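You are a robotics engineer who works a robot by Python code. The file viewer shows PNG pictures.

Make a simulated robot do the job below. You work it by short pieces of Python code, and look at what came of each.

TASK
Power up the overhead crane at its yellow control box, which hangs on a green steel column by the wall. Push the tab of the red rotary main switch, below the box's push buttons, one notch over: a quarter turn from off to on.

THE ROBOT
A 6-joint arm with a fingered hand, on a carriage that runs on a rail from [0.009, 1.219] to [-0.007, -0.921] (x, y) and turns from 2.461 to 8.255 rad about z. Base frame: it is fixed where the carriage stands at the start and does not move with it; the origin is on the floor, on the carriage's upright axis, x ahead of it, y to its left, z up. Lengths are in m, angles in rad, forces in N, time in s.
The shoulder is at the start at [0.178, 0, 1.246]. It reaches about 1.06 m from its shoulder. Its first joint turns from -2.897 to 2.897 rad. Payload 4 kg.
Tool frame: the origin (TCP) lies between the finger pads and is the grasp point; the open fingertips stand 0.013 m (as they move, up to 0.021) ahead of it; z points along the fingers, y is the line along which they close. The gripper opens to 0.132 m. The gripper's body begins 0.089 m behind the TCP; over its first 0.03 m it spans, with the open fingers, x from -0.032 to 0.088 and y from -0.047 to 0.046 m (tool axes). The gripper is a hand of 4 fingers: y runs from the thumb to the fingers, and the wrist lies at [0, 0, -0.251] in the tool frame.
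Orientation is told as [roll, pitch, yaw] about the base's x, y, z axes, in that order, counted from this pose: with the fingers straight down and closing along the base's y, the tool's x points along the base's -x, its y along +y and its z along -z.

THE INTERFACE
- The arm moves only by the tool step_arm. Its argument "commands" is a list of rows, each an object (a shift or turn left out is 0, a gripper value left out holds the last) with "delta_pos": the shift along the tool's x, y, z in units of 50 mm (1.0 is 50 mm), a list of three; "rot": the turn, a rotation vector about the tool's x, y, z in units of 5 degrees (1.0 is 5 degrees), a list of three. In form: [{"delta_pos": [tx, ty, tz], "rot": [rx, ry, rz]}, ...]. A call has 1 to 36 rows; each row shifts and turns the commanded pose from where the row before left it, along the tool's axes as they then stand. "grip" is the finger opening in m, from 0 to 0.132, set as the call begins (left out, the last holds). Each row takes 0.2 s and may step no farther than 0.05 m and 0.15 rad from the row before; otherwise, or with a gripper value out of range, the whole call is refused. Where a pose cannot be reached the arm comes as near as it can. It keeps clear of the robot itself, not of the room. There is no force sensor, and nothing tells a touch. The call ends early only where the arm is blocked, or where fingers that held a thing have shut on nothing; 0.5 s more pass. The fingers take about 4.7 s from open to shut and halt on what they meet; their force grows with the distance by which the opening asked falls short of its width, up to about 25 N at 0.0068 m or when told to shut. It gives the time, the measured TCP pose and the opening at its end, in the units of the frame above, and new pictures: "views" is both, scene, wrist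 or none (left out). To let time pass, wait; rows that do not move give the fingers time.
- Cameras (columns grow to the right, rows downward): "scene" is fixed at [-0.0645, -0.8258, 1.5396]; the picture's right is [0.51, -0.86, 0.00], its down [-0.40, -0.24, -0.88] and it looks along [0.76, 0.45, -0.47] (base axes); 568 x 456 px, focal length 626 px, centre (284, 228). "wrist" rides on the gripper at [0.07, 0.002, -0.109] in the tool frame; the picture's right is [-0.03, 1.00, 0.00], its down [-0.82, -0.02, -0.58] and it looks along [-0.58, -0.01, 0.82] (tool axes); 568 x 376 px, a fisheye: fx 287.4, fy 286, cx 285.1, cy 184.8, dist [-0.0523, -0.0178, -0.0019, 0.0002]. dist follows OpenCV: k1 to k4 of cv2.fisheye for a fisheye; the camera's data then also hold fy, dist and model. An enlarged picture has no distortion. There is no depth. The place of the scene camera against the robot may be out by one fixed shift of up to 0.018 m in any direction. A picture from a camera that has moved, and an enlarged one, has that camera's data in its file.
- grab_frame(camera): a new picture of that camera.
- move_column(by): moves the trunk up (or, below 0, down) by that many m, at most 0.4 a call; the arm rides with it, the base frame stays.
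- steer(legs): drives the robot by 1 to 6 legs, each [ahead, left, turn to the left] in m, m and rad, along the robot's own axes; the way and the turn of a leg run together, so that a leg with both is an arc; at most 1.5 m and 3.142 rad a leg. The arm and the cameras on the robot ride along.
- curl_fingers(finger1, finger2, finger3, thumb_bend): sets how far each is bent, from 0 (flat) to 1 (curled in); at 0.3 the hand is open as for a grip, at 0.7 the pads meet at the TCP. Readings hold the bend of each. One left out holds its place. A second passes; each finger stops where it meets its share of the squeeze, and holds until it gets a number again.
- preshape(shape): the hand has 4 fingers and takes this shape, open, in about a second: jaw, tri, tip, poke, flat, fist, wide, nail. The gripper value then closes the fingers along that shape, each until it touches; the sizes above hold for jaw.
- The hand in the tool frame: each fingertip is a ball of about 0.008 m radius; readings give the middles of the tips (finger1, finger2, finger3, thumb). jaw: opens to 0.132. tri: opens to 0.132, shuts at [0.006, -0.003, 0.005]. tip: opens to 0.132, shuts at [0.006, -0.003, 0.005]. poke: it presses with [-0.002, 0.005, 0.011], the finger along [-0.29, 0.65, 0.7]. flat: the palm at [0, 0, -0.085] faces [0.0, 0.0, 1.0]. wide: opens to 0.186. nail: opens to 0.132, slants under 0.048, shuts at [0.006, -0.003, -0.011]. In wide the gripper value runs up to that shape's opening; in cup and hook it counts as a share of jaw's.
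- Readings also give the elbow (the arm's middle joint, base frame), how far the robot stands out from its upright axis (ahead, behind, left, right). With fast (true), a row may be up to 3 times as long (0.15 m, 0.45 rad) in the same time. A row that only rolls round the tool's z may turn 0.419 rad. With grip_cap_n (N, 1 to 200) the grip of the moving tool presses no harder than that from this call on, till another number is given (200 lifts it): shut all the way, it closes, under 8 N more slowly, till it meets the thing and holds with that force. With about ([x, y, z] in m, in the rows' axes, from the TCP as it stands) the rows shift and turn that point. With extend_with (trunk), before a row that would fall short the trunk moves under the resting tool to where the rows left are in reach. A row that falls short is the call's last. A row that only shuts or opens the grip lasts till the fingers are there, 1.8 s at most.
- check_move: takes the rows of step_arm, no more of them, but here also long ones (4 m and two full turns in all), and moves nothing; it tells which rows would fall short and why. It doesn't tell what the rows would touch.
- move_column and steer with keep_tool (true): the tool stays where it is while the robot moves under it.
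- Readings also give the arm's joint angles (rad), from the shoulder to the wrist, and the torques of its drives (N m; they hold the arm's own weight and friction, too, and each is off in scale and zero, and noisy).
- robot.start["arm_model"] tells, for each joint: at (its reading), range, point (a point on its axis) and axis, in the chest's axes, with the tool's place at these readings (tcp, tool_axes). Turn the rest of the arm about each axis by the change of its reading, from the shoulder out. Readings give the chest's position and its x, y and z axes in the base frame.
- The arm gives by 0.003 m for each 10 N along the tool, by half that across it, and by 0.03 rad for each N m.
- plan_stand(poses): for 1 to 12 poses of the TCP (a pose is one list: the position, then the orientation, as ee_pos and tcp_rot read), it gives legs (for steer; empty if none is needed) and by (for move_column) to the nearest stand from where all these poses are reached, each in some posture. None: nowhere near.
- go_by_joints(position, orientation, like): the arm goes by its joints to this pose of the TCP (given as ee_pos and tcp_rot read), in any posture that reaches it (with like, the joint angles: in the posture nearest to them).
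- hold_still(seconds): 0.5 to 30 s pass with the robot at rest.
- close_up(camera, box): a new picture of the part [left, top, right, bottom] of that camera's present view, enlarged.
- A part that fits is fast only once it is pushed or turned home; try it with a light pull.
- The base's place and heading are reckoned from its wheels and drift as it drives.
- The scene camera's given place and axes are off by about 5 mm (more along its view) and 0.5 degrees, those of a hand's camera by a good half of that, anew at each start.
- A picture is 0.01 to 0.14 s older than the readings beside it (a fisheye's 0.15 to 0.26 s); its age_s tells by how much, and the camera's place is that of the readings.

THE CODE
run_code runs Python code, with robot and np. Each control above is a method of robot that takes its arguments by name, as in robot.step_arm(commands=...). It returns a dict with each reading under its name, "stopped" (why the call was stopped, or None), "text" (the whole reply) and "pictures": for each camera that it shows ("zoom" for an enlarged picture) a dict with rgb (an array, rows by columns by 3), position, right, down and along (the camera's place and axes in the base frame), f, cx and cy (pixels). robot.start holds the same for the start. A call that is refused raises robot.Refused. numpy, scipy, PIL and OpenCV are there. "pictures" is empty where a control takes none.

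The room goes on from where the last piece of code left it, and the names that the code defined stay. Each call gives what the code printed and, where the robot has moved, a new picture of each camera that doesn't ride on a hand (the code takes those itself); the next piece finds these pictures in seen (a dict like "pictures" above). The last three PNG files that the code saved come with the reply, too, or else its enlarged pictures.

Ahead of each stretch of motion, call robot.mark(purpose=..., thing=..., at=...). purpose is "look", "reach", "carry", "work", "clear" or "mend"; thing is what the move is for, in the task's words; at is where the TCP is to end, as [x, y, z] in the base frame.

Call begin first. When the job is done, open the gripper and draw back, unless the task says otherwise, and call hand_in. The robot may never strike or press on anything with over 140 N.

Request:
begin()

```text
The code runs in /workdir/runs/start0.
t: 0.0
ee_pos: [0.2396, -0.4846, 1.1886]
tcp_rot: [-0.002, 0.002, -0.002]
grip_width: 0.1321
shape: jaw
bend: [0.3, 0.3, 0.3, 0.3]
fingertips: [[0.0183, 0.0739, 0.0049], [-0.0185, 0.074, 0.0057], [-0.0181, -0.074, 0.0056], [0.0177, -0.0742, 0.0054]]
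joint angles: [1.443, 0.307, 0.0, 1.922, -0.003, 0.913, -3.011]
joint torques: [-0.42, -23.6, 1.33, -5.92, 0.08, -0.13, -0.26]
elbow: [0.2006, -0.1643, 1.637]
trunk travel left (down, up): [-0.56, 0.068]
robot x, y, heading: [-0.0023, -0.0021, -0.001]
stands out: [0.287, 0.3, 1.45, 1.152]
chest position: [0.1788, 0.0004, 1.246]
chest axes: [[1.0, 0.0, 0.0], [0.0, 1.0, 0.0], [0.0, 0.0, 1.0]]
at 0 s; pictures: scene
```

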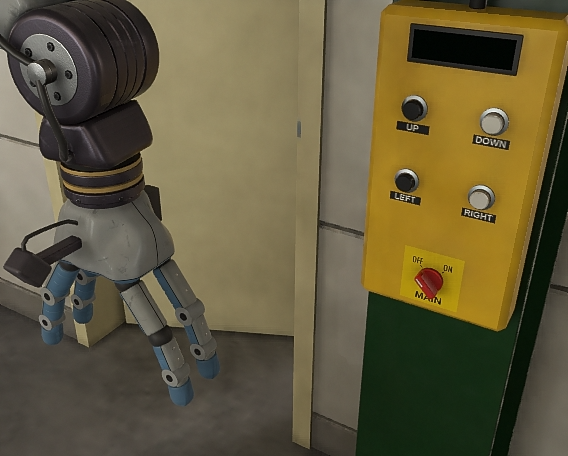

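```python
from PIL import Image
import json
s=robot.start
for k,v in s.items():
    if k not in('pictures',): print(k, v)
for k,p in s['pictures'].items():
    print(k,{a:b for a,b in p.items() if a!='rgb'})
z=robot.close_up(camera='scene',box=[385,235,480,325])
print({a:b for a,b in z['pictures']['zoom'].items() if a!='rgb'}, z['pictures']['zoom']['rgb'].shape)
Image.fromarray(z['pictures']['zoom']['rgb']).save('z1.png')
z1=z['pictures']['zoom']
w=robot.grab_frame(camera='wrist')
print(w['pictures'].keys())
Image.fromarray(w['pictures']['wrist']['rgb']).save('w0.png')
print({a:b for a,b in w['pictures']['wrist'].items() if a!='rgb'})
```

```text
stopped None
text t: 0.0
ee_pos: [0.2396, -0.4846, 1.1886]
tcp_rot: [-0.002, 0.002, -0.002]
grip_width: 0.1321
shape: jaw
bend: [0.3, 0.3, 0.3, 0.3]
fingertips: [[0.0183, 0.0739, 0.0049], [-0.0185, 0.074, 0.0057], [-0.0181, -0.074, 0.0056], [0.0177, -0.0742, 0.0054]]
joint angles: [1.443, 0.307, 0.0, 1.922, -0.003, 0.913, -3.011]
joint torques: [-0.42, -23.6, 1.33, -5.92, 0.08, -0.13, -0.26]
elbow: [0.2006, -0.1643, 1.637]
trunk travel left (down, up): [-0.56, 0.068]
robot x, y, heading: [-0.0023, -0.0021, -0.001]
stands out: [0.287, 0.3, 1.45, 1.152]
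chest position: [0.1788, 0.0004, 1.246]
chest axes: [[1.0, 0.0, 0.0], [0.0, 1.0, 0.0], [0.0, 0.0, 1.0]]
t 0.0
ee_pos [0.2396, -0.4846, 1.1886]
tcp_rot [-0.002, 0.002, -0.002]
grip_width 0.1321
shape jaw
bend [0.3, 0.3, 0.3, 0.3]
fingertips [[0.0183, 0.0739, 0.0049], [-0.0185, 0.074, 0.0057], [-0.0181, -0.074, 0.0056], [0.0177, -0.0742, 0.0054]]
joint angles [1.443, 0.307, 0.0, 1.922, -0.003, 0.913, -3.011]
joint torques [-0.42, -23.6, 1.33, -5.92, 0.08, -0.13, -0.26]
elbow [0.2006, -0.1643, 1.637]
trunk travel left (down, up) [-0.56, 0.068]
robot x, y, heading [-0.0023, -0.0021, -0.001]
stands out [0.287, 0.3, 1.45, 1.152]
chest position [0.1788, 0.0004, 1.246]
chest axes [[1.0, 0.0, 0.0], [0.0, 1.0, 0.0], [0.0, 0.0, 1.0]]
arm_model {'at': [1.44251, 0.30735, 0.0, 1.92143, -0.00279, 0.91281, -3.00999], 'range': [[-2.86234, 2.86234], [-1.46608, 2.05949], [0.0, 0.0], [0.03491, 2.56563], [-2.86234, 2.86234], [-2.00713, 2.00713], [-3.00197, 3.00197]], 'point': [[0.0, 0.0, -0.1625], [0.0, 0.0, 0.0], [0.0049, -0.0382, 0.1212], [0.0213, -0.1651, 0.392], [0.0366, -0.2838, 0.3501], [0.0625, -0.4844, 0.1938], [0.0623, -0.4844, 0.1238]], 'axis': [[0.0, 0.0, -1.0], [0.9918, 0.1279, 0.0], [0.0, 0.0, 0.0], [0.9918, 0.1279, 0.0], [0.1012, -0.7847, -0.6116], [0.9916, 0.1296, -0.0022], [-0.0022, -0.0003, -1.0]], 'slides': [False, False, False, False, False, False, False], 'tcp': [0.0619, -0.4845, -0.0576], 'tool_axes': [[-1.0, 0.0017, 0.0022], [0.0017, 1.0, -0.0003], [-0.0022, -0.0003, -1.0]]}
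scene {'position': array([-0.0645, -0.8258,  1.5396]), 'right': array([ 0.5138, -0.8579,  0.    ]), 'down': array([-0.4043, -0.2421, -0.882 ]), 'along': array([ 0.7567,  0.4531, -0.4713]), 'f': 626.4, 'cx': 284.0, 'cy': 228.0, 'age_s': 0.078}
wrist {'position': array([ 0.1705, -0.483 ,  1.2962]), 'right': array([2.810e-02, 9.996e-01, 5.000e-04]), 'down': array([ 0.8179, -0.0234,  0.5749]), 'along': array([ 0.5747, -0.0158, -0.8182]), 'f': 287.4, 'cx': 285.1, 'cy': 184.8, 'fy': 286.0, 'dist': array([-0.0523, -0.0178, -0.0019,  0.0002]), 'model': 'fisheye', 'age_s': 0.196}
{'position': array([-0.0645, -0.8258,  1.5396]), 'right': array([ 0.5138, -0.8579,  0.    ]), 'down': array([-0.4043, -0.2421, -0.882 ]), 'along': array([ 0.7567,  0.4531, -0.4713]), 'f': 3173.9, 'cx': -468.4, 'cy': -35.5, 'age_s': 0.078} (456, 568, 3)
dict_keys(['wrist'])
{'position': array([ 0.1705, -0.483 ,  1.2962]), 'right': array([2.810e-02, 9.996e-01, 5.000e-04]), 'down': array([ 0.8179, -0.0234,  0.5749]), 'along': array([ 0.5747, -0.0158, -0.8182]), 'f': 287.4, 'cx': 285.1, 'cy': 184.8, 'fy': 286.0, 'dist': array([-0.0523, -0.0178, -0.0019,  0.0002]), 'model': 'fisheye', 'age_s': 0.196}
at 0 s; pictures: z1.png, w0.png
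```

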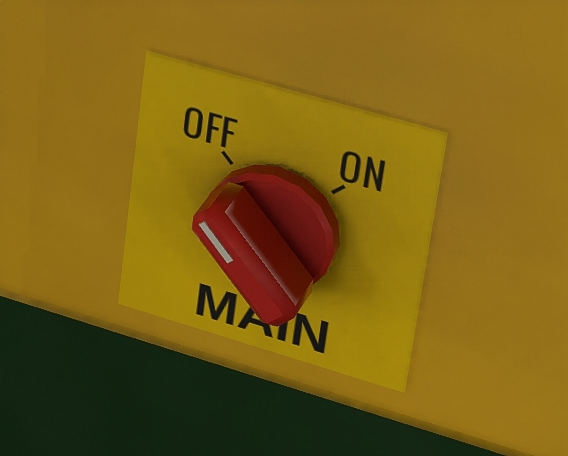

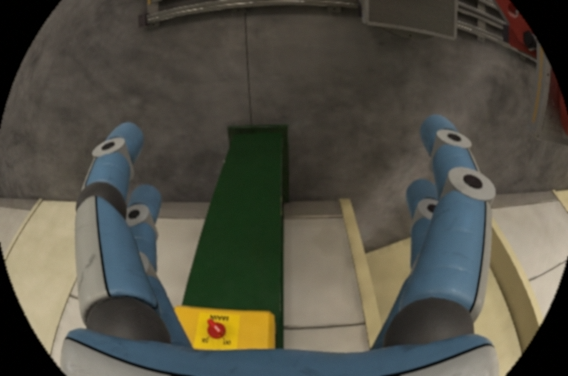

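```python
z=robot.close_up(camera='wrist',box=[170,290,290,370])
zw=z['pictures']['zoom']
print({a:b for a,b in zw.items() if a!='rgb'}, zw['rgb'].shape)
Image.fromarray(zw['rgb']).resize((1136,zw['rgb'].shape[0]*2),Image.LANCZOS).save('zw.png')
z=robot.close_up(camera='scene',box=[340,0,568,350])
zs=z['pictures']['zoom']
print({a:b for a,b in zs.items() if a!='rgb'}, zs['rgb'].shape)
Image.fromarray(zs['rgb']).resize((zs['rgb'].shape[1]*2,zs['rgb'].shape[0]*2),Image.LANCZOS).save('zs.png')
Image.fromarray(z1['rgb']).resize((1136,912),Image.LANCZOS).save('z1.png')
```

```text
{'position': array([ 0.1705, -0.483 ,  1.2962]), 'right': array([2.810e-02, 9.996e-01, 5.000e-04]), 'down': array([ 0.8179, -0.0234,  0.5749]), 'along': array([ 0.5747, -0.0158, -0.8182]), 'f': 1022.5, 'cx': 546.5, 'cy': -356.7, 'age_s': 0.196} (568, 568, 3)
{'position': array([-0.0645, -0.8258,  1.5396]), 'right': array([ 0.5138, -0.8579,  0.    ]), 'down': array([-0.4043, -0.2421, -0.882 ]), 'along': array([ 0.7567,  0.4531, -0.4713]), 'f': 816.1, 'cx': 198.0, 'cy': 297.1, 'age_s': 0.078} (456, 568, 3)
at 0 s; pictures: zw.png, zs.png, z1.png
```

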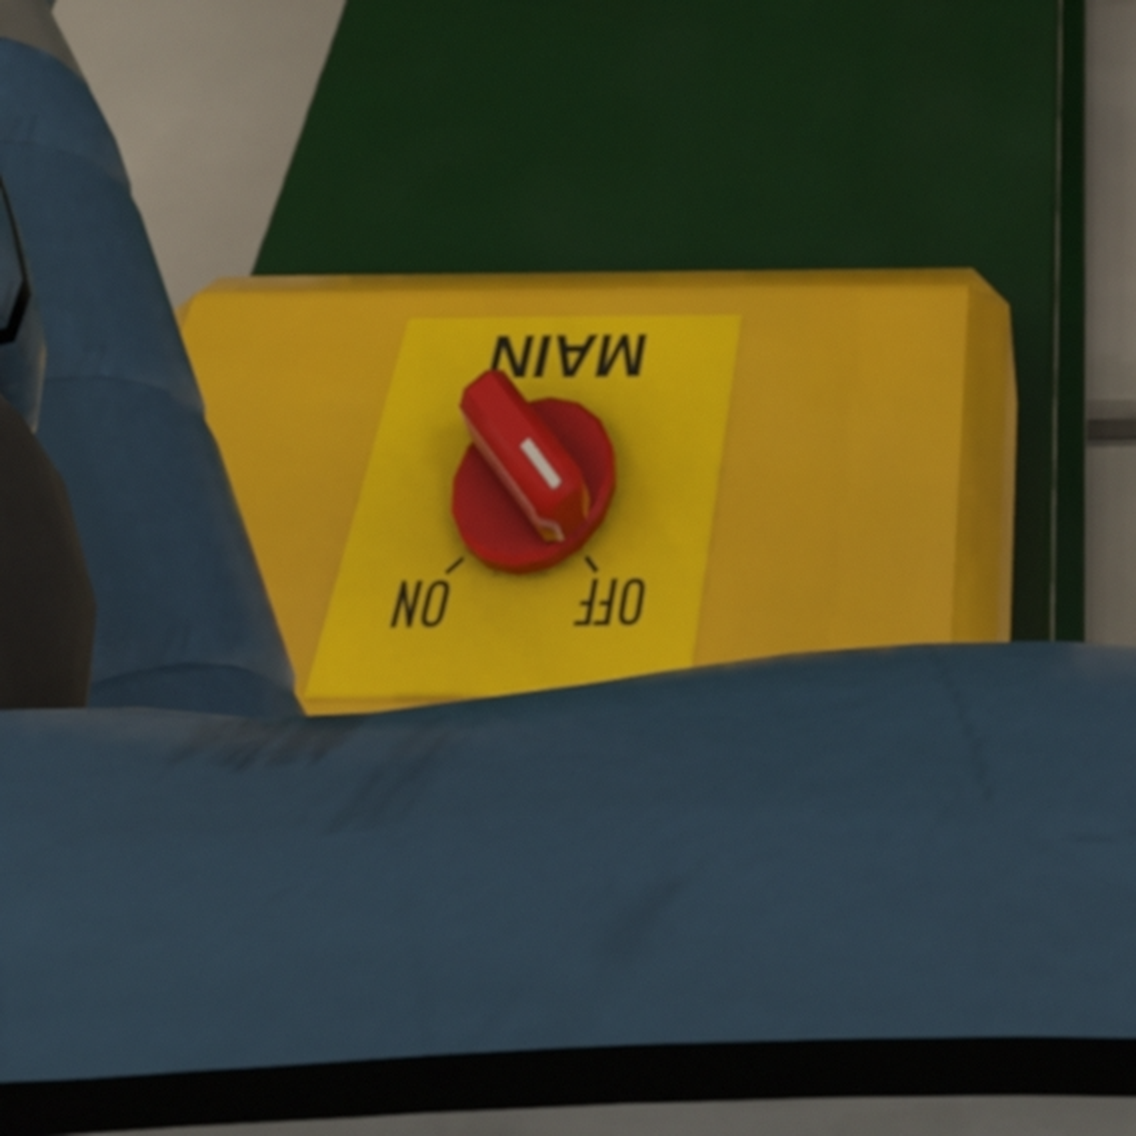

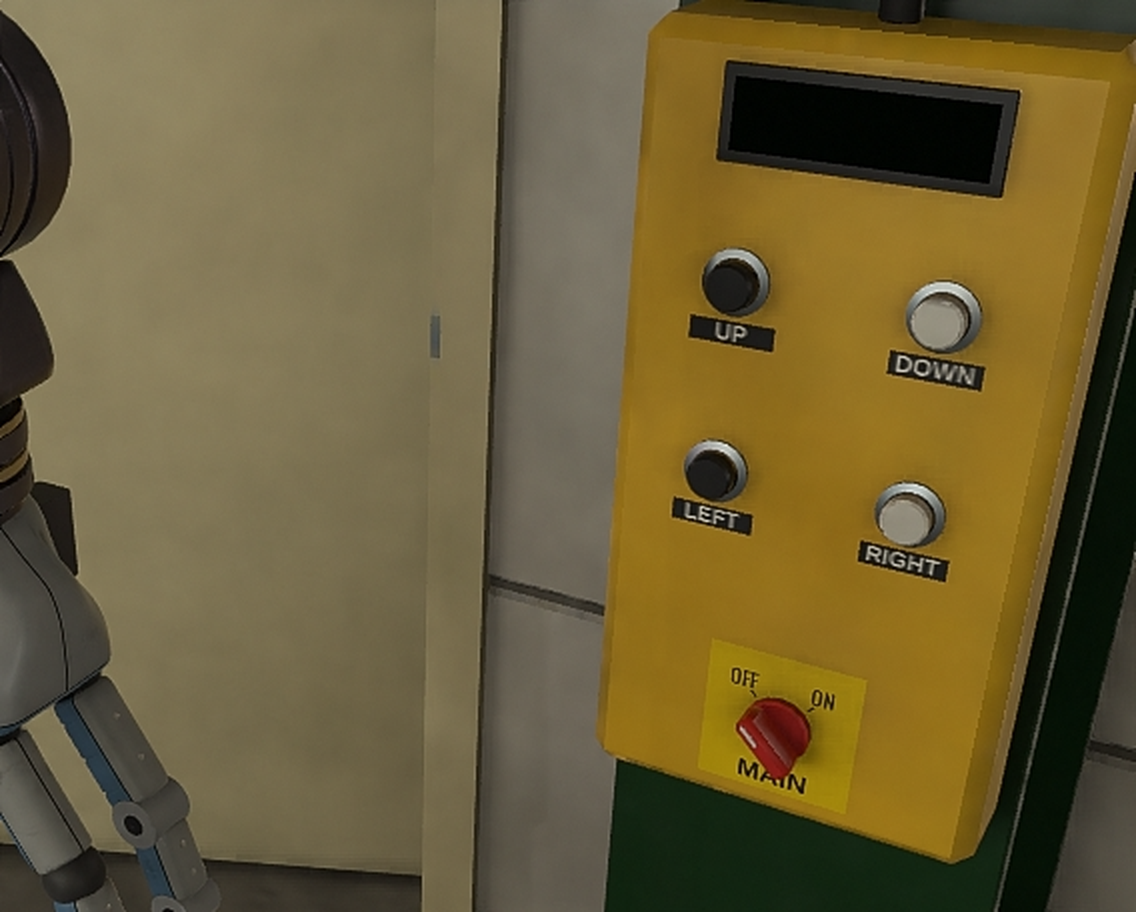

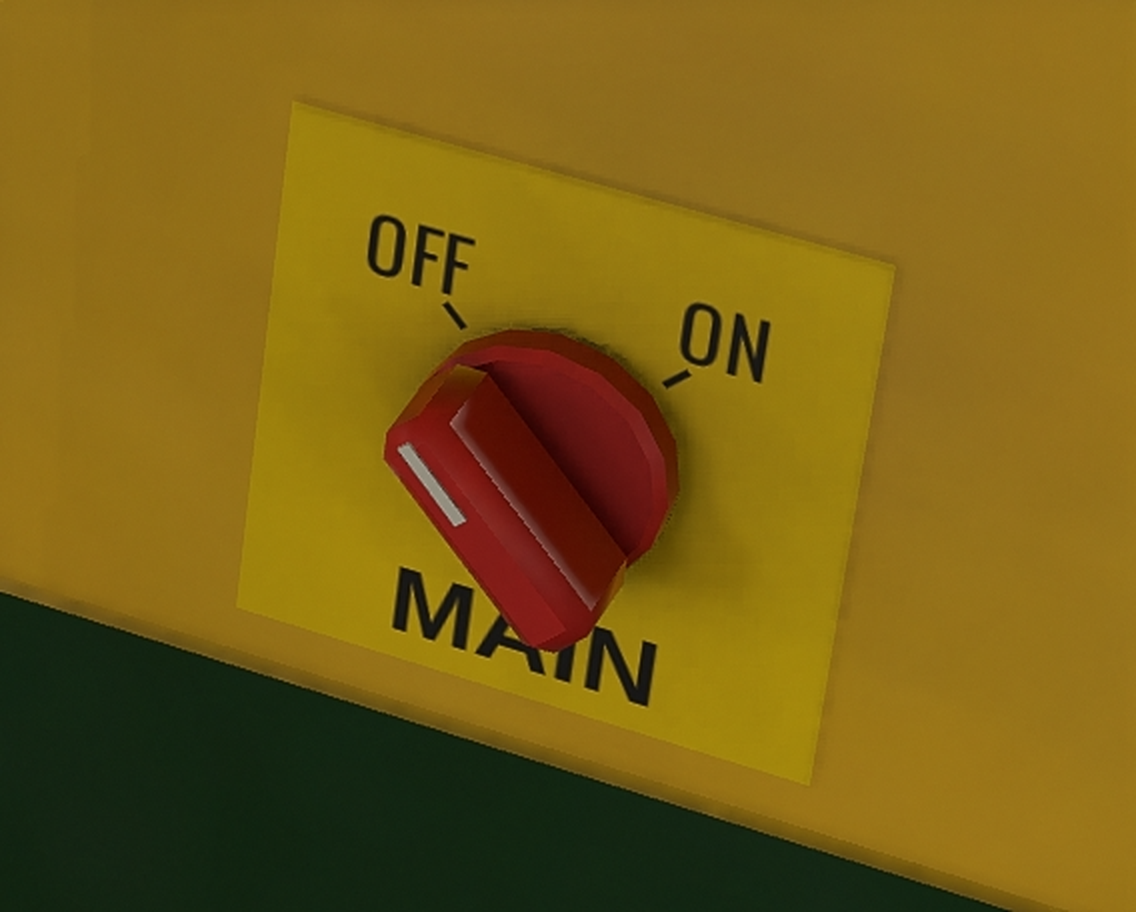

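```python
def ray(p,u,v,s=2):
    u=(u)/s; v=(v)/s
    d=p['right']*(u-p['cx'])/p['f']+p['down']*(v-p['cy'])/p['f']+p['along']
    return np.array(p['position']),d/np.linalg.norm(d)
def tri(rs):
    A=np.zeros((3,3));b=np.zeros(3)
    for o,d in rs:
        M=np.eye(3)-np.outer(d,d);A+=M;b+=M@o
    x=np.linalg.solve(A,b)
    return x,[np.round((x-o)-d*((x-o)@d),4) for o,d in rs]
def proj(p,X,s=2):
    d=np.array(X)-p['position']
    return np.array([p['cx']+p['f']*(d@p['right'])/(d@p['along']),p['cy']+p['f']*(d@p['down'])/(d@p['along'])])*s
C={'BL':((237,606),(741,315)),'BR':((811,786),(408,319)),'TR':((895,266),(304,697)),
'offo':((446,304),(597,571)),'offi':((465,328),(586,558)),'oni':((665,386),(463,559)),'ono':((690,372),(447,573)),
'wo':((404,446),(555,486)),'wi':((460,524),(526,441))}
np.set_printoptions(precision=4,suppress=True)
for k,(a,b) in C.items():
    print(k,*tri([ray(z1,*a),ray(zw,*b)]))
```

```text
BL [ 0.6647 -0.5835  1.0297] [array([-0., -0., -0.]), array([0., 0., 0.])]
BR [ 0.6654 -0.6664  1.0289] [array([0.    , 0.    , 0.0001]), array([-0.    , -0.    , -0.0001])]
TR [ 0.6662 -0.6665  1.1109] [array([-0.0001, -0.    , -0.0001]), array([0.0001, 0.    , 0.0001])]
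offo [ 0.666  -0.608   1.0869] [array([-0.0001, -0.    , -0.0001]), array([0.0001, 0.    , 0.0001])]
offi [ 0.6659 -0.611   1.0841] [array([-0., -0., -0.]), array([0., 0., 0.])]
oni [ 0.6661 -0.639   1.0838] [array([0., 0., 0.]), array([-0., -0., -0.])]
ono [ 0.6665 -0.642   1.0866] [array([-0.0001, -0.    , -0.0001]), array([0.0001, 0.    , 0.0001])]
wo [ 0.6369 -0.6133  1.0819] [array([-0., -0., -0.]), array([0., 0., 0.])]
wi [ 0.6374 -0.6219  1.0721] [array([-0., -0., -0.]), array([0., 0., 0.])]
at 0 s; pictures: none, as the robot has not moved
```

```python
from scipy.spatial.transform import Rotation as Rot
from PIL import ImageDraw
R0=np.diag([-1.,1,-1])
def Rof(rpy): return Rot.from_euler('xyz',rpy).as_matrix()@R0
def rpyof(R): return Rot.from_matrix(R@R0.T).as_euler('xyz')
Rs=Rof(s['tcp_rot']); ps=np.array(s['ee_pos'])
print(Rs)
zh=robot.close_up(camera='scene',box=[20,240,240,420])['pictures']['zoom']
im=Image.fromarray(zh['rgb']).resize((1136,912),Image.LANCZOS); d=ImageDraw.Draw(im)
for t in s['fingertips']:
    X=ps+Rs@np.array(t); u,v=proj(zh,X); r=2*zh['f']*0.008/((X-zh['position'])@zh['along'])
    d.ellipse([u-r,v-r,u+r,v+r],outline='red'); print(X,u,v,r)
im.save('zh.png')
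# rectified views of the switch at several depths
import cv2
def rect(p,x,c=(-0.625,1.070),half=0.045,n=450):
    a=np.linspace(-half,half,n); A,B=np.meshgrid(a,a)
    X=np.stack([np.full_like(A,x),c[0]-A,c[1]-B],-1)-p['position']
    u=p['cx']+p['f']*(X@p['right'])/(X@p['along'])-0.5; v=p['cy']+p['f']*(X@p['down'])/(X@p['along'])-0.5
    o=cv2.remap(p['rgb'],u.astype('f'),v.astype('f'),cv2.INTER_CUBIC)
    o=np.clip(o*1.5,0,255).astype('uint8')
    for k in np.arange(-0.04,0.0401,0.01):
        i=int(round((k+half)/(2*half)*(n-1)))
        o[i,::4]=255;o[::4,i]=255
    return o
Image.fromarray(np.vstack([np.hstack([rect(p,x) for x in (0.666,0.658,0.637)]) for p in (z1,zw)])).save('rect.png')
```

```text
[[-1.     0.002 -0.002]
 [ 0.002  1.    -0.002]
 [ 0.002 -0.002 -1.   ]]
[ 0.2214 -0.4107  1.1836] 187.81845256541578 482.1426062878506 44.36934153204338
[ 0.2582 -0.4106  1.1827] 342.25445481533495 381.9963774656587 42.28072922979293
[ 0.2575 -0.5586  1.1831] 968.5591526427912 651.3706827164754 47.659280025442165
[ 0.2217 -0.5588  1.1834] 833.2692405940162 779.3683417561087 50.23103629461699
at 0 s; pictures: zh.png, rect.png
```

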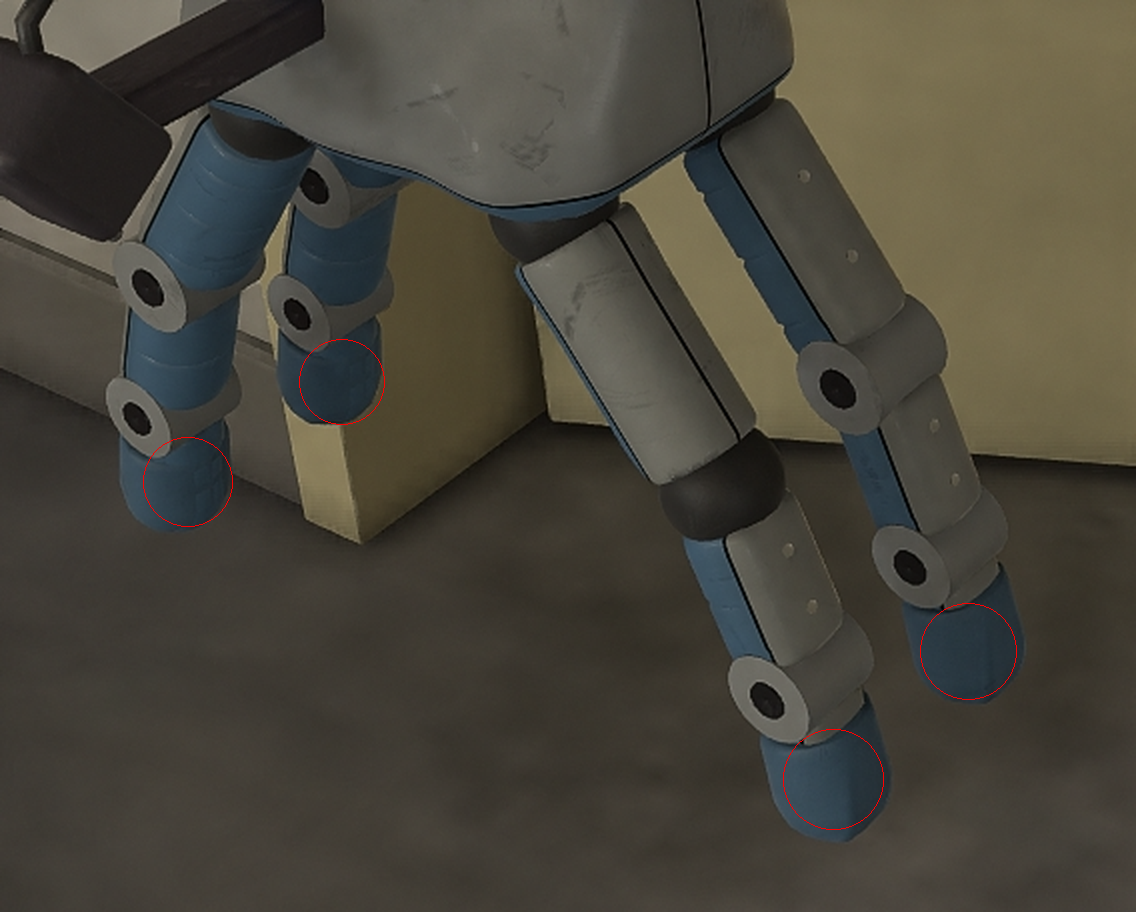

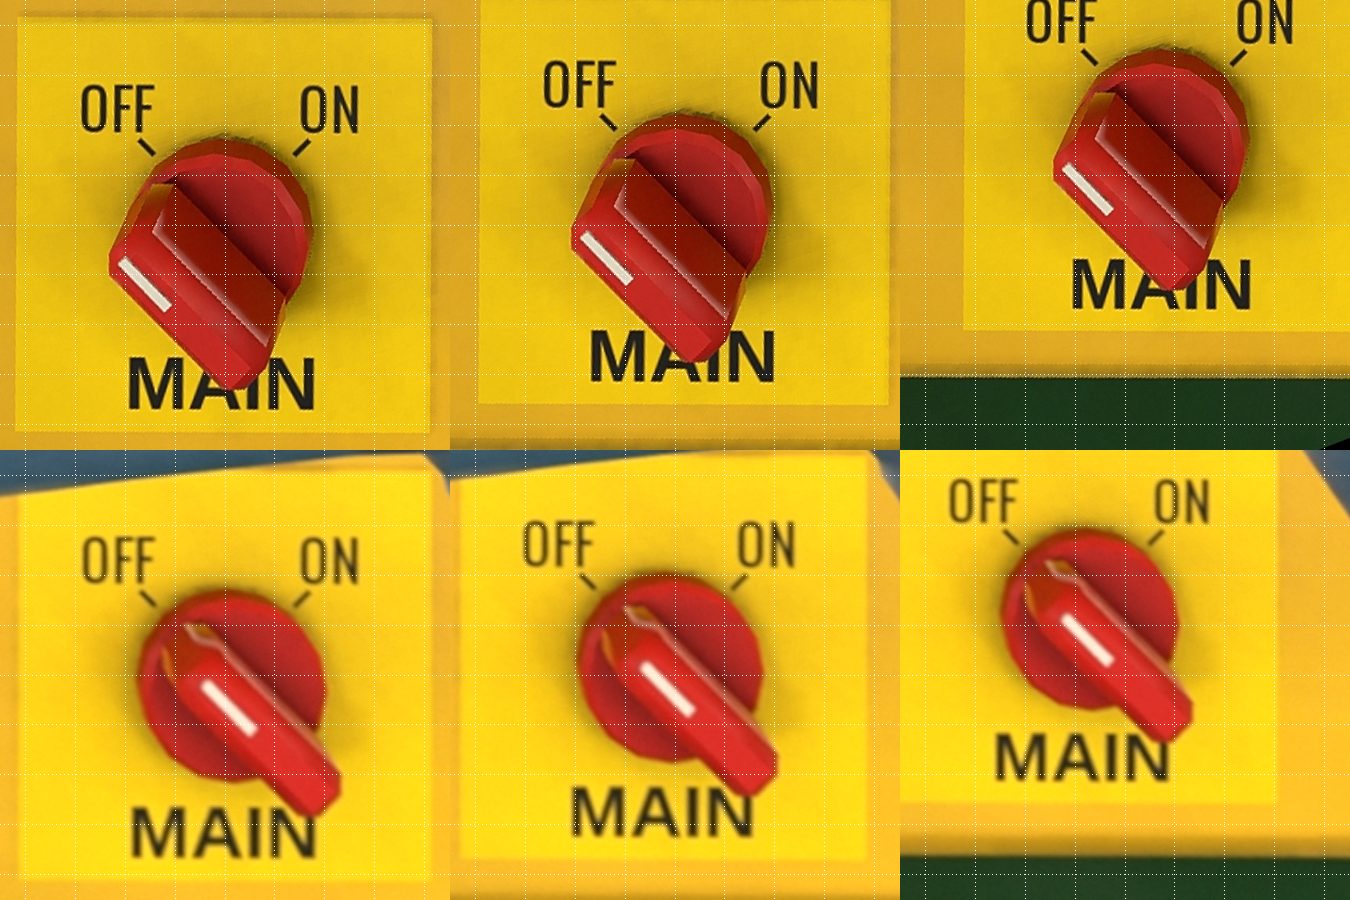

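```python
robot.mark(purpose='reach',thing='tab of the red rotary main switch',at=[0.64,-0.648,1.074])
r=robot.preshape(shape='poke')
print(r['text'])
zh=robot.close_up(camera='scene',box=[20,220,240,420])['pictures']['zoom']
def overlay(p,r,name,extra=()):
    im=Image.fromarray(p['rgb']).resize((p['rgb'].shape[1]*2,p['rgb'].shape[0]*2),Image.LANCZOS); d=ImageDraw.Draw(im)
    R=Rof(r['tcp_rot']);P=np.array(r['ee_pos'])
    for i,t in enumerate(r['fingertips']):
        X=P+R@np.array(t); u,v=proj(p,X); q=2*p['f']*0.008/((X-p['position'])@p['along'])
        if q>0: d.ellipse([u-q,v-q,u+q,v+q],outline='lime'); d.text((u,v),str(i))
    for X in extra:
        u,v=proj(p,X); d.ellipse([u-3,v-3,u+3,v+3],outline='cyan')
    im.save(name)
overlay(zh,r,'zh.png')
w=robot.grab_frame(camera='wrist')['pictures']['wrist']
Image.fromarray(w['rgb']).resize((1136,752),Image.LANCZOS).save('w1.png')
```

```text
t: 1.6
ee_pos: [0.2396, -0.4846, 1.1886]
tcp_rot: [-0.002, 0.002, -0.002]
grip_width: 0.0
shape: poke
bend: [0.79, 0.81, 0.81, 0.31]
fingertips: [[0.0181, 0.012, -0.03], [-0.0178, 0.0101, -0.0302], [-0.018, -0.0107, -0.031], [0.0005, 0.0015, 0.004]]
joint angles: [1.443, 0.307, 0.0, 1.922, -0.003, 0.913, -3.011]
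joint torques: [-0.53, -23.45, 0.48, -5.94, 0.15, -0.12, -0.24]
elbow: [0.2006, -0.1643, 1.637]
trunk travel left (down, up): [-0.56, 0.068]
robot x, y, heading: [-0.0023, -0.0021, -0.001]
stands out: [0.287, 0.3, 1.45, 1.152]
chest position: [0.1788, 0.0004, 1.246]
chest axes: [[1.0, 0.0, 0.0], [0.0, 1.0, 0.0], [0.0, 0.0, 1.0]]
at 2 s; pictures: scene, zh.png, w1.png
```

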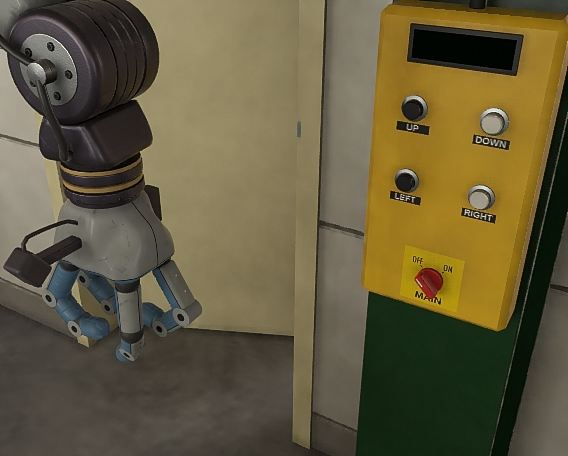

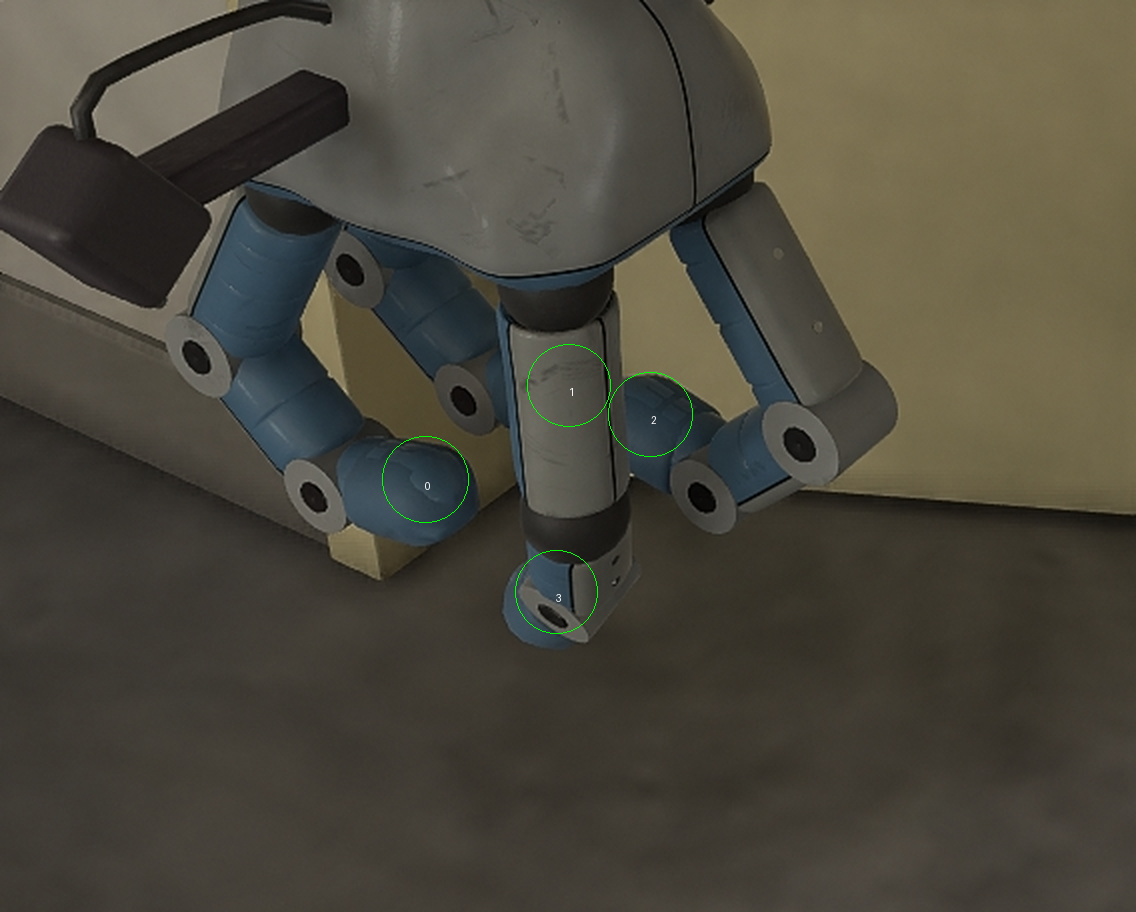

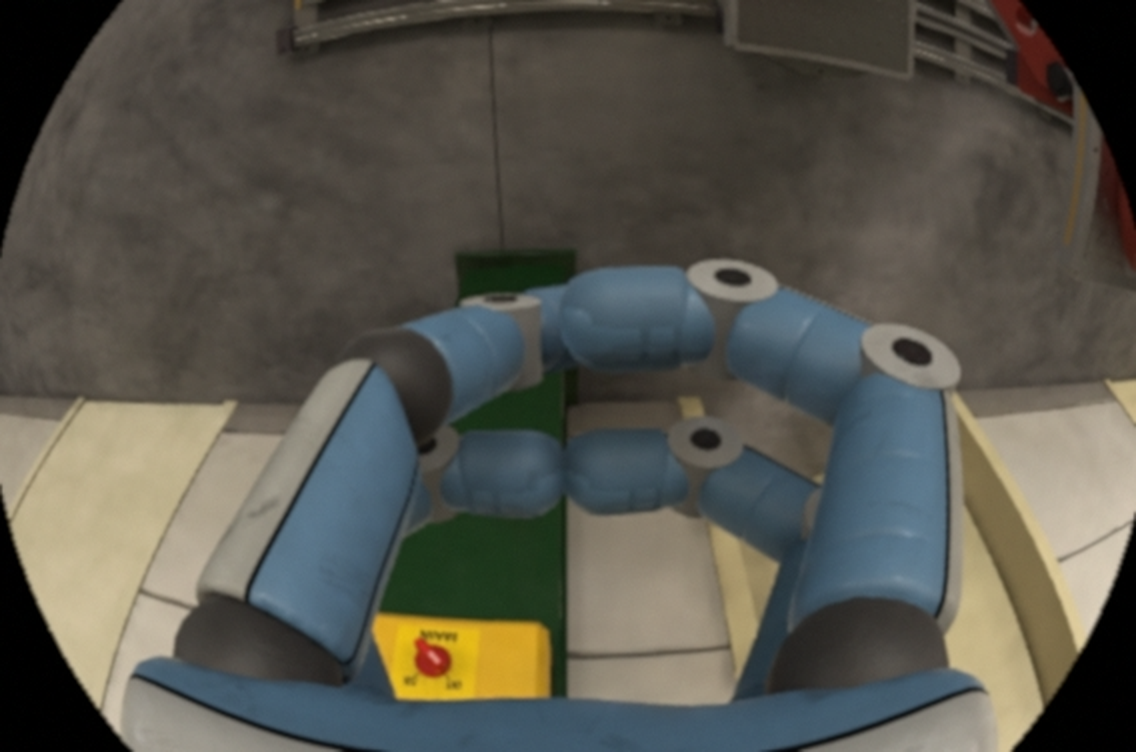

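```python
from scipy.optimize import least_squares
am=s['arm_model']; q0=np.array(am['at']); chest=np.array(s['chest position'])
def fk(q,allp=False):
    R=np.eye(3);t=np.zeros(3);pts=[]
    for i in range(7):
        a=np.array(am['axis'][i]);p=np.array(am['point'][i])
        pts.append(chest+R@p+t)
        if np.linalg.norm(a)==0: continue
        Ri=Rot.from_rotvec(a/np.linalg.norm(a)*(q[i]-q0[i])).as_matrix()
        t=t+R@(p-Ri@p);R=R@Ri
    P=chest+R@np.array(am['tcp'])+t; RR=R@np.array(am['tool_axes']).T
    return (P,RR,pts) if allp else (P,RR)
def ik(P,R,qi):
    def f(q):
        p,r_=fk(q); return np.r_[p-P,0.3*Rot.from_matrix(r_@R.T).as_rotvec(),q[2]]
    o=least_squares(f,qi); return o.x,np.abs(o.fun).max()
tip=np.array([0.0005,0.0015,0.004])
ut=np.array([-0.29,0.65,0]);ut/=np.linalg.norm(ut)
ax=np.array([0.646,-0.625,1.070]); n=np.array([1.,0,0])
def pose(phi,th=np.radians(18),rr=0.012,off=0.0145,back=0,side=1,roll=None):
    Rk=Rot.from_rotvec(n*phi).as_matrix()
    tl=side*Rk@np.array([0,-1,-1])/2**.5; u=side*Rk@np.array([0,1,-1])/2**.5
    X=ax+tl*rr-u*off-n*back
    if roll is not None: u=side*Rot.from_rotvec(n*roll).as_matrix()@np.array([0,1,-1])/2**.5
    nt=np.sin(th)*ut+np.cos(th)*np.array([0,0,1.]); u2=np.cos(th)*ut-np.sin(th)*np.array([0,0,1.])
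    R=np.c_[n,u,np.cross(n,u)]@np.c_[nt,u2,np.cross(nt,u2)].T
    return X-R@tip,R
for side,qi in ((1,[1.2,0.8,0,1.7,-1.2,-1.2,-2.5]),(-1,[1.2,0.8,0,1.7,1.9,1.2,-2.5])):
    P,R=pose(0,back=0.07,off=0.021,side=side); q,e=ik(P,R,qi); print('side',side,P,rpyof(R),q,e,np.degrees(Rot.from_matrix(R@Rs.T).magnitude()))
    for a in np.linspace(0,1,6):
        p,r_=fk(q0+a*(q-q0)); print('   ',p,r_[:,2])
    for ph in (0,30,60,90):
        P,R=pose(np.radians(ph),side=side); q,e=ik(P,R,q); print(ph,P,q,round(e,4))
```

```text
side 1 [ 0.5718 -0.6475  1.077 ] [-1.8084 -0.3809  1.4348] [ 1.3168  1.2442  0.      1.4518 -1.0465 -1.5738 -2.3586] 7.488624165219449e-10 112.589294494924
    [ 0.2407 -0.4841  1.1884] [-0.0022 -0.0003 -1.    ]
    [ 0.2554 -0.6343  1.1432] [-0.0228 -0.4074 -0.913 ]
    [ 0.3217 -0.7443  1.1204] [ 0.1603 -0.7001 -0.6959]
    [ 0.4236 -0.7848  1.1055] [ 0.4877 -0.7689 -0.4134]
    [ 0.5215 -0.7459  1.0911] [ 0.807  -0.5811 -0.1048]
    [ 0.5718 -0.6475  1.077 ] [ 0.9511 -0.2185  0.2185]
0 [ 0.6418 -0.6429  1.0724] [ 1.2071  1.2769 -0.      1.3752 -0.9488 -1.5085 -2.3486] 0.0
30 [ 0.6418 -0.6417  1.0632] [ 1.1947  1.1966  0.      1.4926 -0.9129 -1.3672 -1.8857] 0.0
60 [ 0.6418 -0.6361  1.0557] [ 1.1912  1.1227 -0.      1.5523 -0.9729 -1.2082 -1.3588] 0.0
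90 [ 0.6418 -0.6274  1.0521] [ 1.1981  1.0753  0.      1.5415 -1.1443 -1.0876 -0.7438] 0.0
side -1 [ 0.5718 -0.6025  1.063 ] [ 1.3332  0.3809 -1.4348] [ 1.3408  1.1544  0.      1.2914  1.4314  1.3998 -2.0427] 2.0079926610350185e-10 119.42697886377856
    [ 0.2407 -0.4841  1.1884] [-0.0022 -0.0003 -1.    ]
    [ 0.3138 -0.4986  1.1499] [ 0.2172  0.1523 -0.9642]
    [ 0.3902 -0.5166  1.1197] [ 0.446   0.2604 -0.8563]
    [ 0.463  -0.5399  1.097 ] [ 0.6596  0.3106 -0.6844]
    [ 0.5255 -0.569   1.0793] [ 0.8345  0.2961 -0.4646]
    [ 0.5718 -0.6025  1.063 ] [ 0.9511  0.2185 -0.2185]
0 [ 0.6418 -0.6071  1.0676] [ 1.2447  1.1941  0.      1.178   1.4867  1.3441 -1.9607] 0.0
30 [ 0.6418 -0.6083  1.0768] [ 1.2542  1.2887  0.      1.0374  1.521   1.507  -1.4225] 0.0
60 [ 0.6418 -0.6139  1.0843] [ 1.2566  1.3679 -0.      0.9564  1.6361  1.6183 -0.9226] 0.0
90 [ 0.6418 -0.6226  1.0879] [ 1.2517  1.4051  0.      0.9715  1.7904  1.6657 -0.4651] 0.0
at 2 s; pictures: none, as the robot has not moved
```

```python
def rows_for(P0,R0_,poses):
    rows=[];P,R=P0,R0_
    for Pn,Rn in poses:
        dp=R.T@(Pn-P); dr=Rot.from_matrix(R.T@Rn).as_rotvec()
        assert np.linalg.norm(dp)<0.05 and np.linalg.norm(dr)<0.15,(dp,dr)
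        rows.append({'delta_pos':(dp/0.05).tolist(),'rot':(np.degrees(dr)/5).tolist()}); P,R=Pn,Rn
    return rows
TH=np.radians(15)
Pg,Rg=pose(0,th=TH,back=0.07,off=0.022,side=-1)
qg,e=ik(Pg,Rg,[1.34,1.15,0,1.29,1.43,1.4,-2.04])
wts=np.r_[0.3,0.7,np.ones(15),0.7,0.3]; al=np.cumsum(wts)/wts.sum()
pf,Rf=fk(q0); dP=ps-pf; dR=Rot.from_matrix(Rs@Rf.T).as_rotvec()
poses=[]
for a in al:
    p,R=fk(q0+a*(qg-q0)); R=Rot.from_matrix(R).as_matrix()
    poses.append((p+(1-a)*dP,Rot.from_rotvec((1-a)*dR).as_matrix()@R))
rows=rows_for(ps,Rs,poses)
c=robot.check_move(commands=rows); print(c['text'])
```

```text
every row is in reach
fingertips at the last pose, as now bent (base frame): [[0.545, -0.594, 1.085], [0.547, -0.627, 1.07], [0.542, -0.62, 1.051], [0.577, -0.6, 1.062]]
at 2 s; pictures: scene
```

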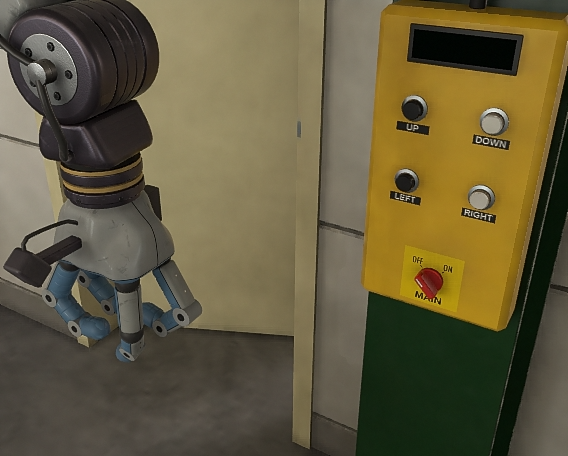

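```python
robot.mark(purpose='reach',thing='tab of the red rotary main switch',at=Pg.tolist())
r=robot.step_arm(commands=rows,views='wrist')
print(r['text']); print(Pg,rpyof(Rg))
w2=r['pictures']['wrist']
Image.fromarray(w2['rgb']).resize((1136,752),Image.LANCZOS).save('w2.png')
zw2=robot.close_up(camera='wrist',box=[225,30,405,210])['pictures']['zoom']
print({a:b for a,b in zw2.items() if a!='rgb'})
overlay(zw2,r,'zw2.png',[tri([ray(z1,*a),ray(zw,*b)])[0] for a,b in C.values()])
```

```text
t: 5.8
ee_pos: [0.5704, -0.6002, 1.0598]
tcp_rot: [1.365, 0.377, -1.455]
grip_width: 0.0
shape: poke
bend: [0.81, 0.81, 0.81, 0.31]
fingertips: [[0.018, 0.0108, -0.0335], [-0.0175, 0.0107, -0.0334], [-0.017, -0.0109, -0.0341], [-0.0001, 0.0002, 0.0048]]
joint angles: [1.344, 1.154, 0.0, 1.335, 1.482, 1.4, -2.093]
joint torques: [-0.53, -40.6, 0.78, -4.33, 1.08, 1.04, -0.23]
elbow: [0.2696, -0.3926, 1.3822]
joints allow a turn about the tool's z of: [5.061, -0.873]
trunk travel left (down, up): [-0.56, 0.068]
robot x, y, heading: [-0.0023, -0.0021, -0.001]
stands out: [0.587, 0.3, 1.45, 1.152]
chest position: [0.1788, 0.0004, 1.246]
chest axes: [[1.0, 0.0, 0.0], [0.0, 1.0, 0.0], [0.0, 0.0, 1.0]]
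[ 0.5718 -0.6016  1.0621] [ 1.3727  0.3763 -1.4572]
{'position': array([ 0.4572, -0.5562,  1.1072]), 'right': array([ 0.2466, -0.3567,  0.9011]), 'down': array([-0.4739, -0.8554, -0.209 ]), 'along': array([ 0.8454, -0.3754, -0.38  ]), 'f': 739.1, 'cx': 181.7, 'cy': 497.7, 'age_s': 0.211}
at 6 s; pictures: scene, w2.png, zw2.png
```

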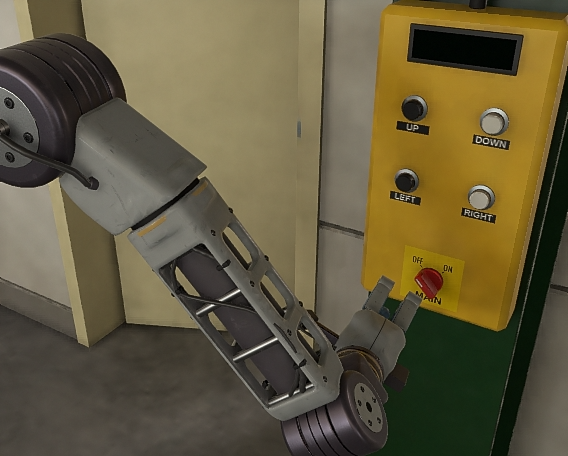

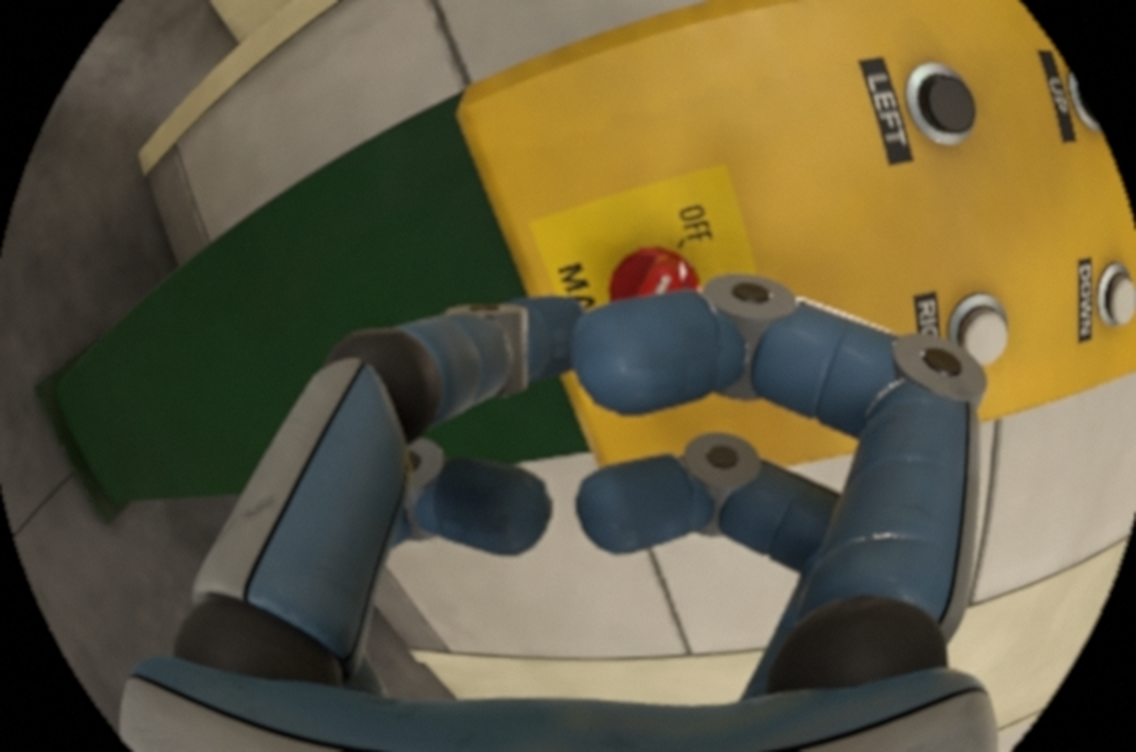

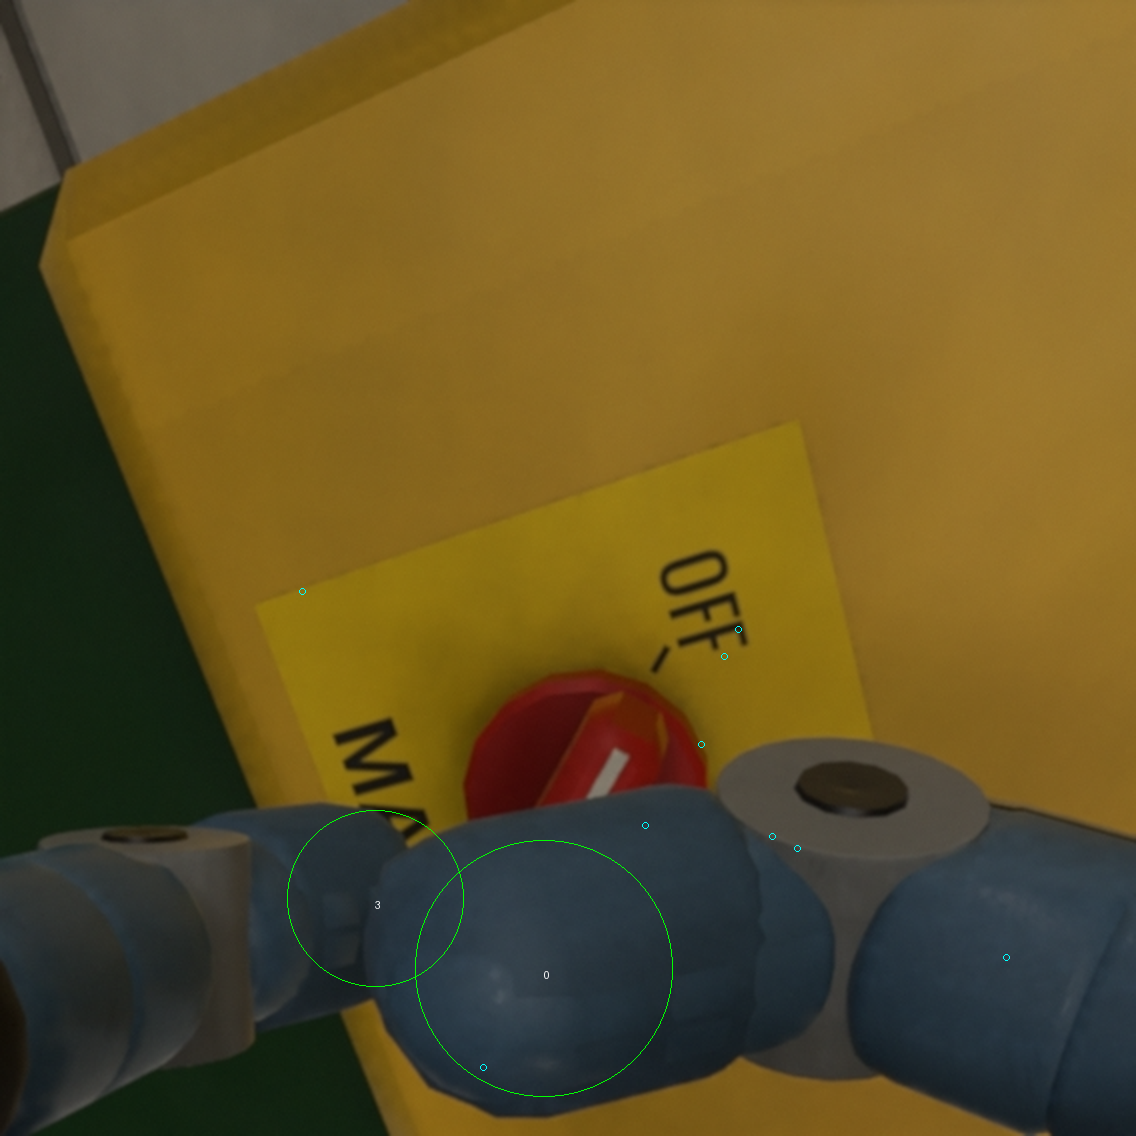

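```python
g=robot.close_up(camera='wrist',box=[225,30,405,210]); print(g['text'], g.keys())
zw3=g['pictures']['zoom']
print({a:b for a,b in zw3.items() if a!='rgb'})
rr_=g if 'ee_pos' in g else r
overlay(zw3,rr_,'zw3.png',[tri([ray(z1,*a),ray(zw,*b)])[0] for a,b in C.values()])
zs3=robot.close_up(camera='scene',box=[340,230,490,350])['pictures']['zoom']
overlay(zs3,rr_,'zs3.png',[tri([ray(z1,*a),ray(zw,*b)])[0] for a,b in C.values()])
```

```text
2.57 times; it has an f, cx and cy of its own dict_keys(['stopped', 'text', '2.57 times; it has an f, cx and cy of its own', 'pictures'])
{'position': array([ 0.4572, -0.5562,  1.1072]), 'right': array([ 0.2466, -0.3567,  0.9011]), 'down': array([-0.4739, -0.8554, -0.209 ]), 'along': array([ 0.8454, -0.3754, -0.38  ]), 'f': 739.1, 'cx': 181.7, 'cy': 497.7, 'age_s': 0.211}
at 6 s; pictures: zw3.png, zs3.png
```

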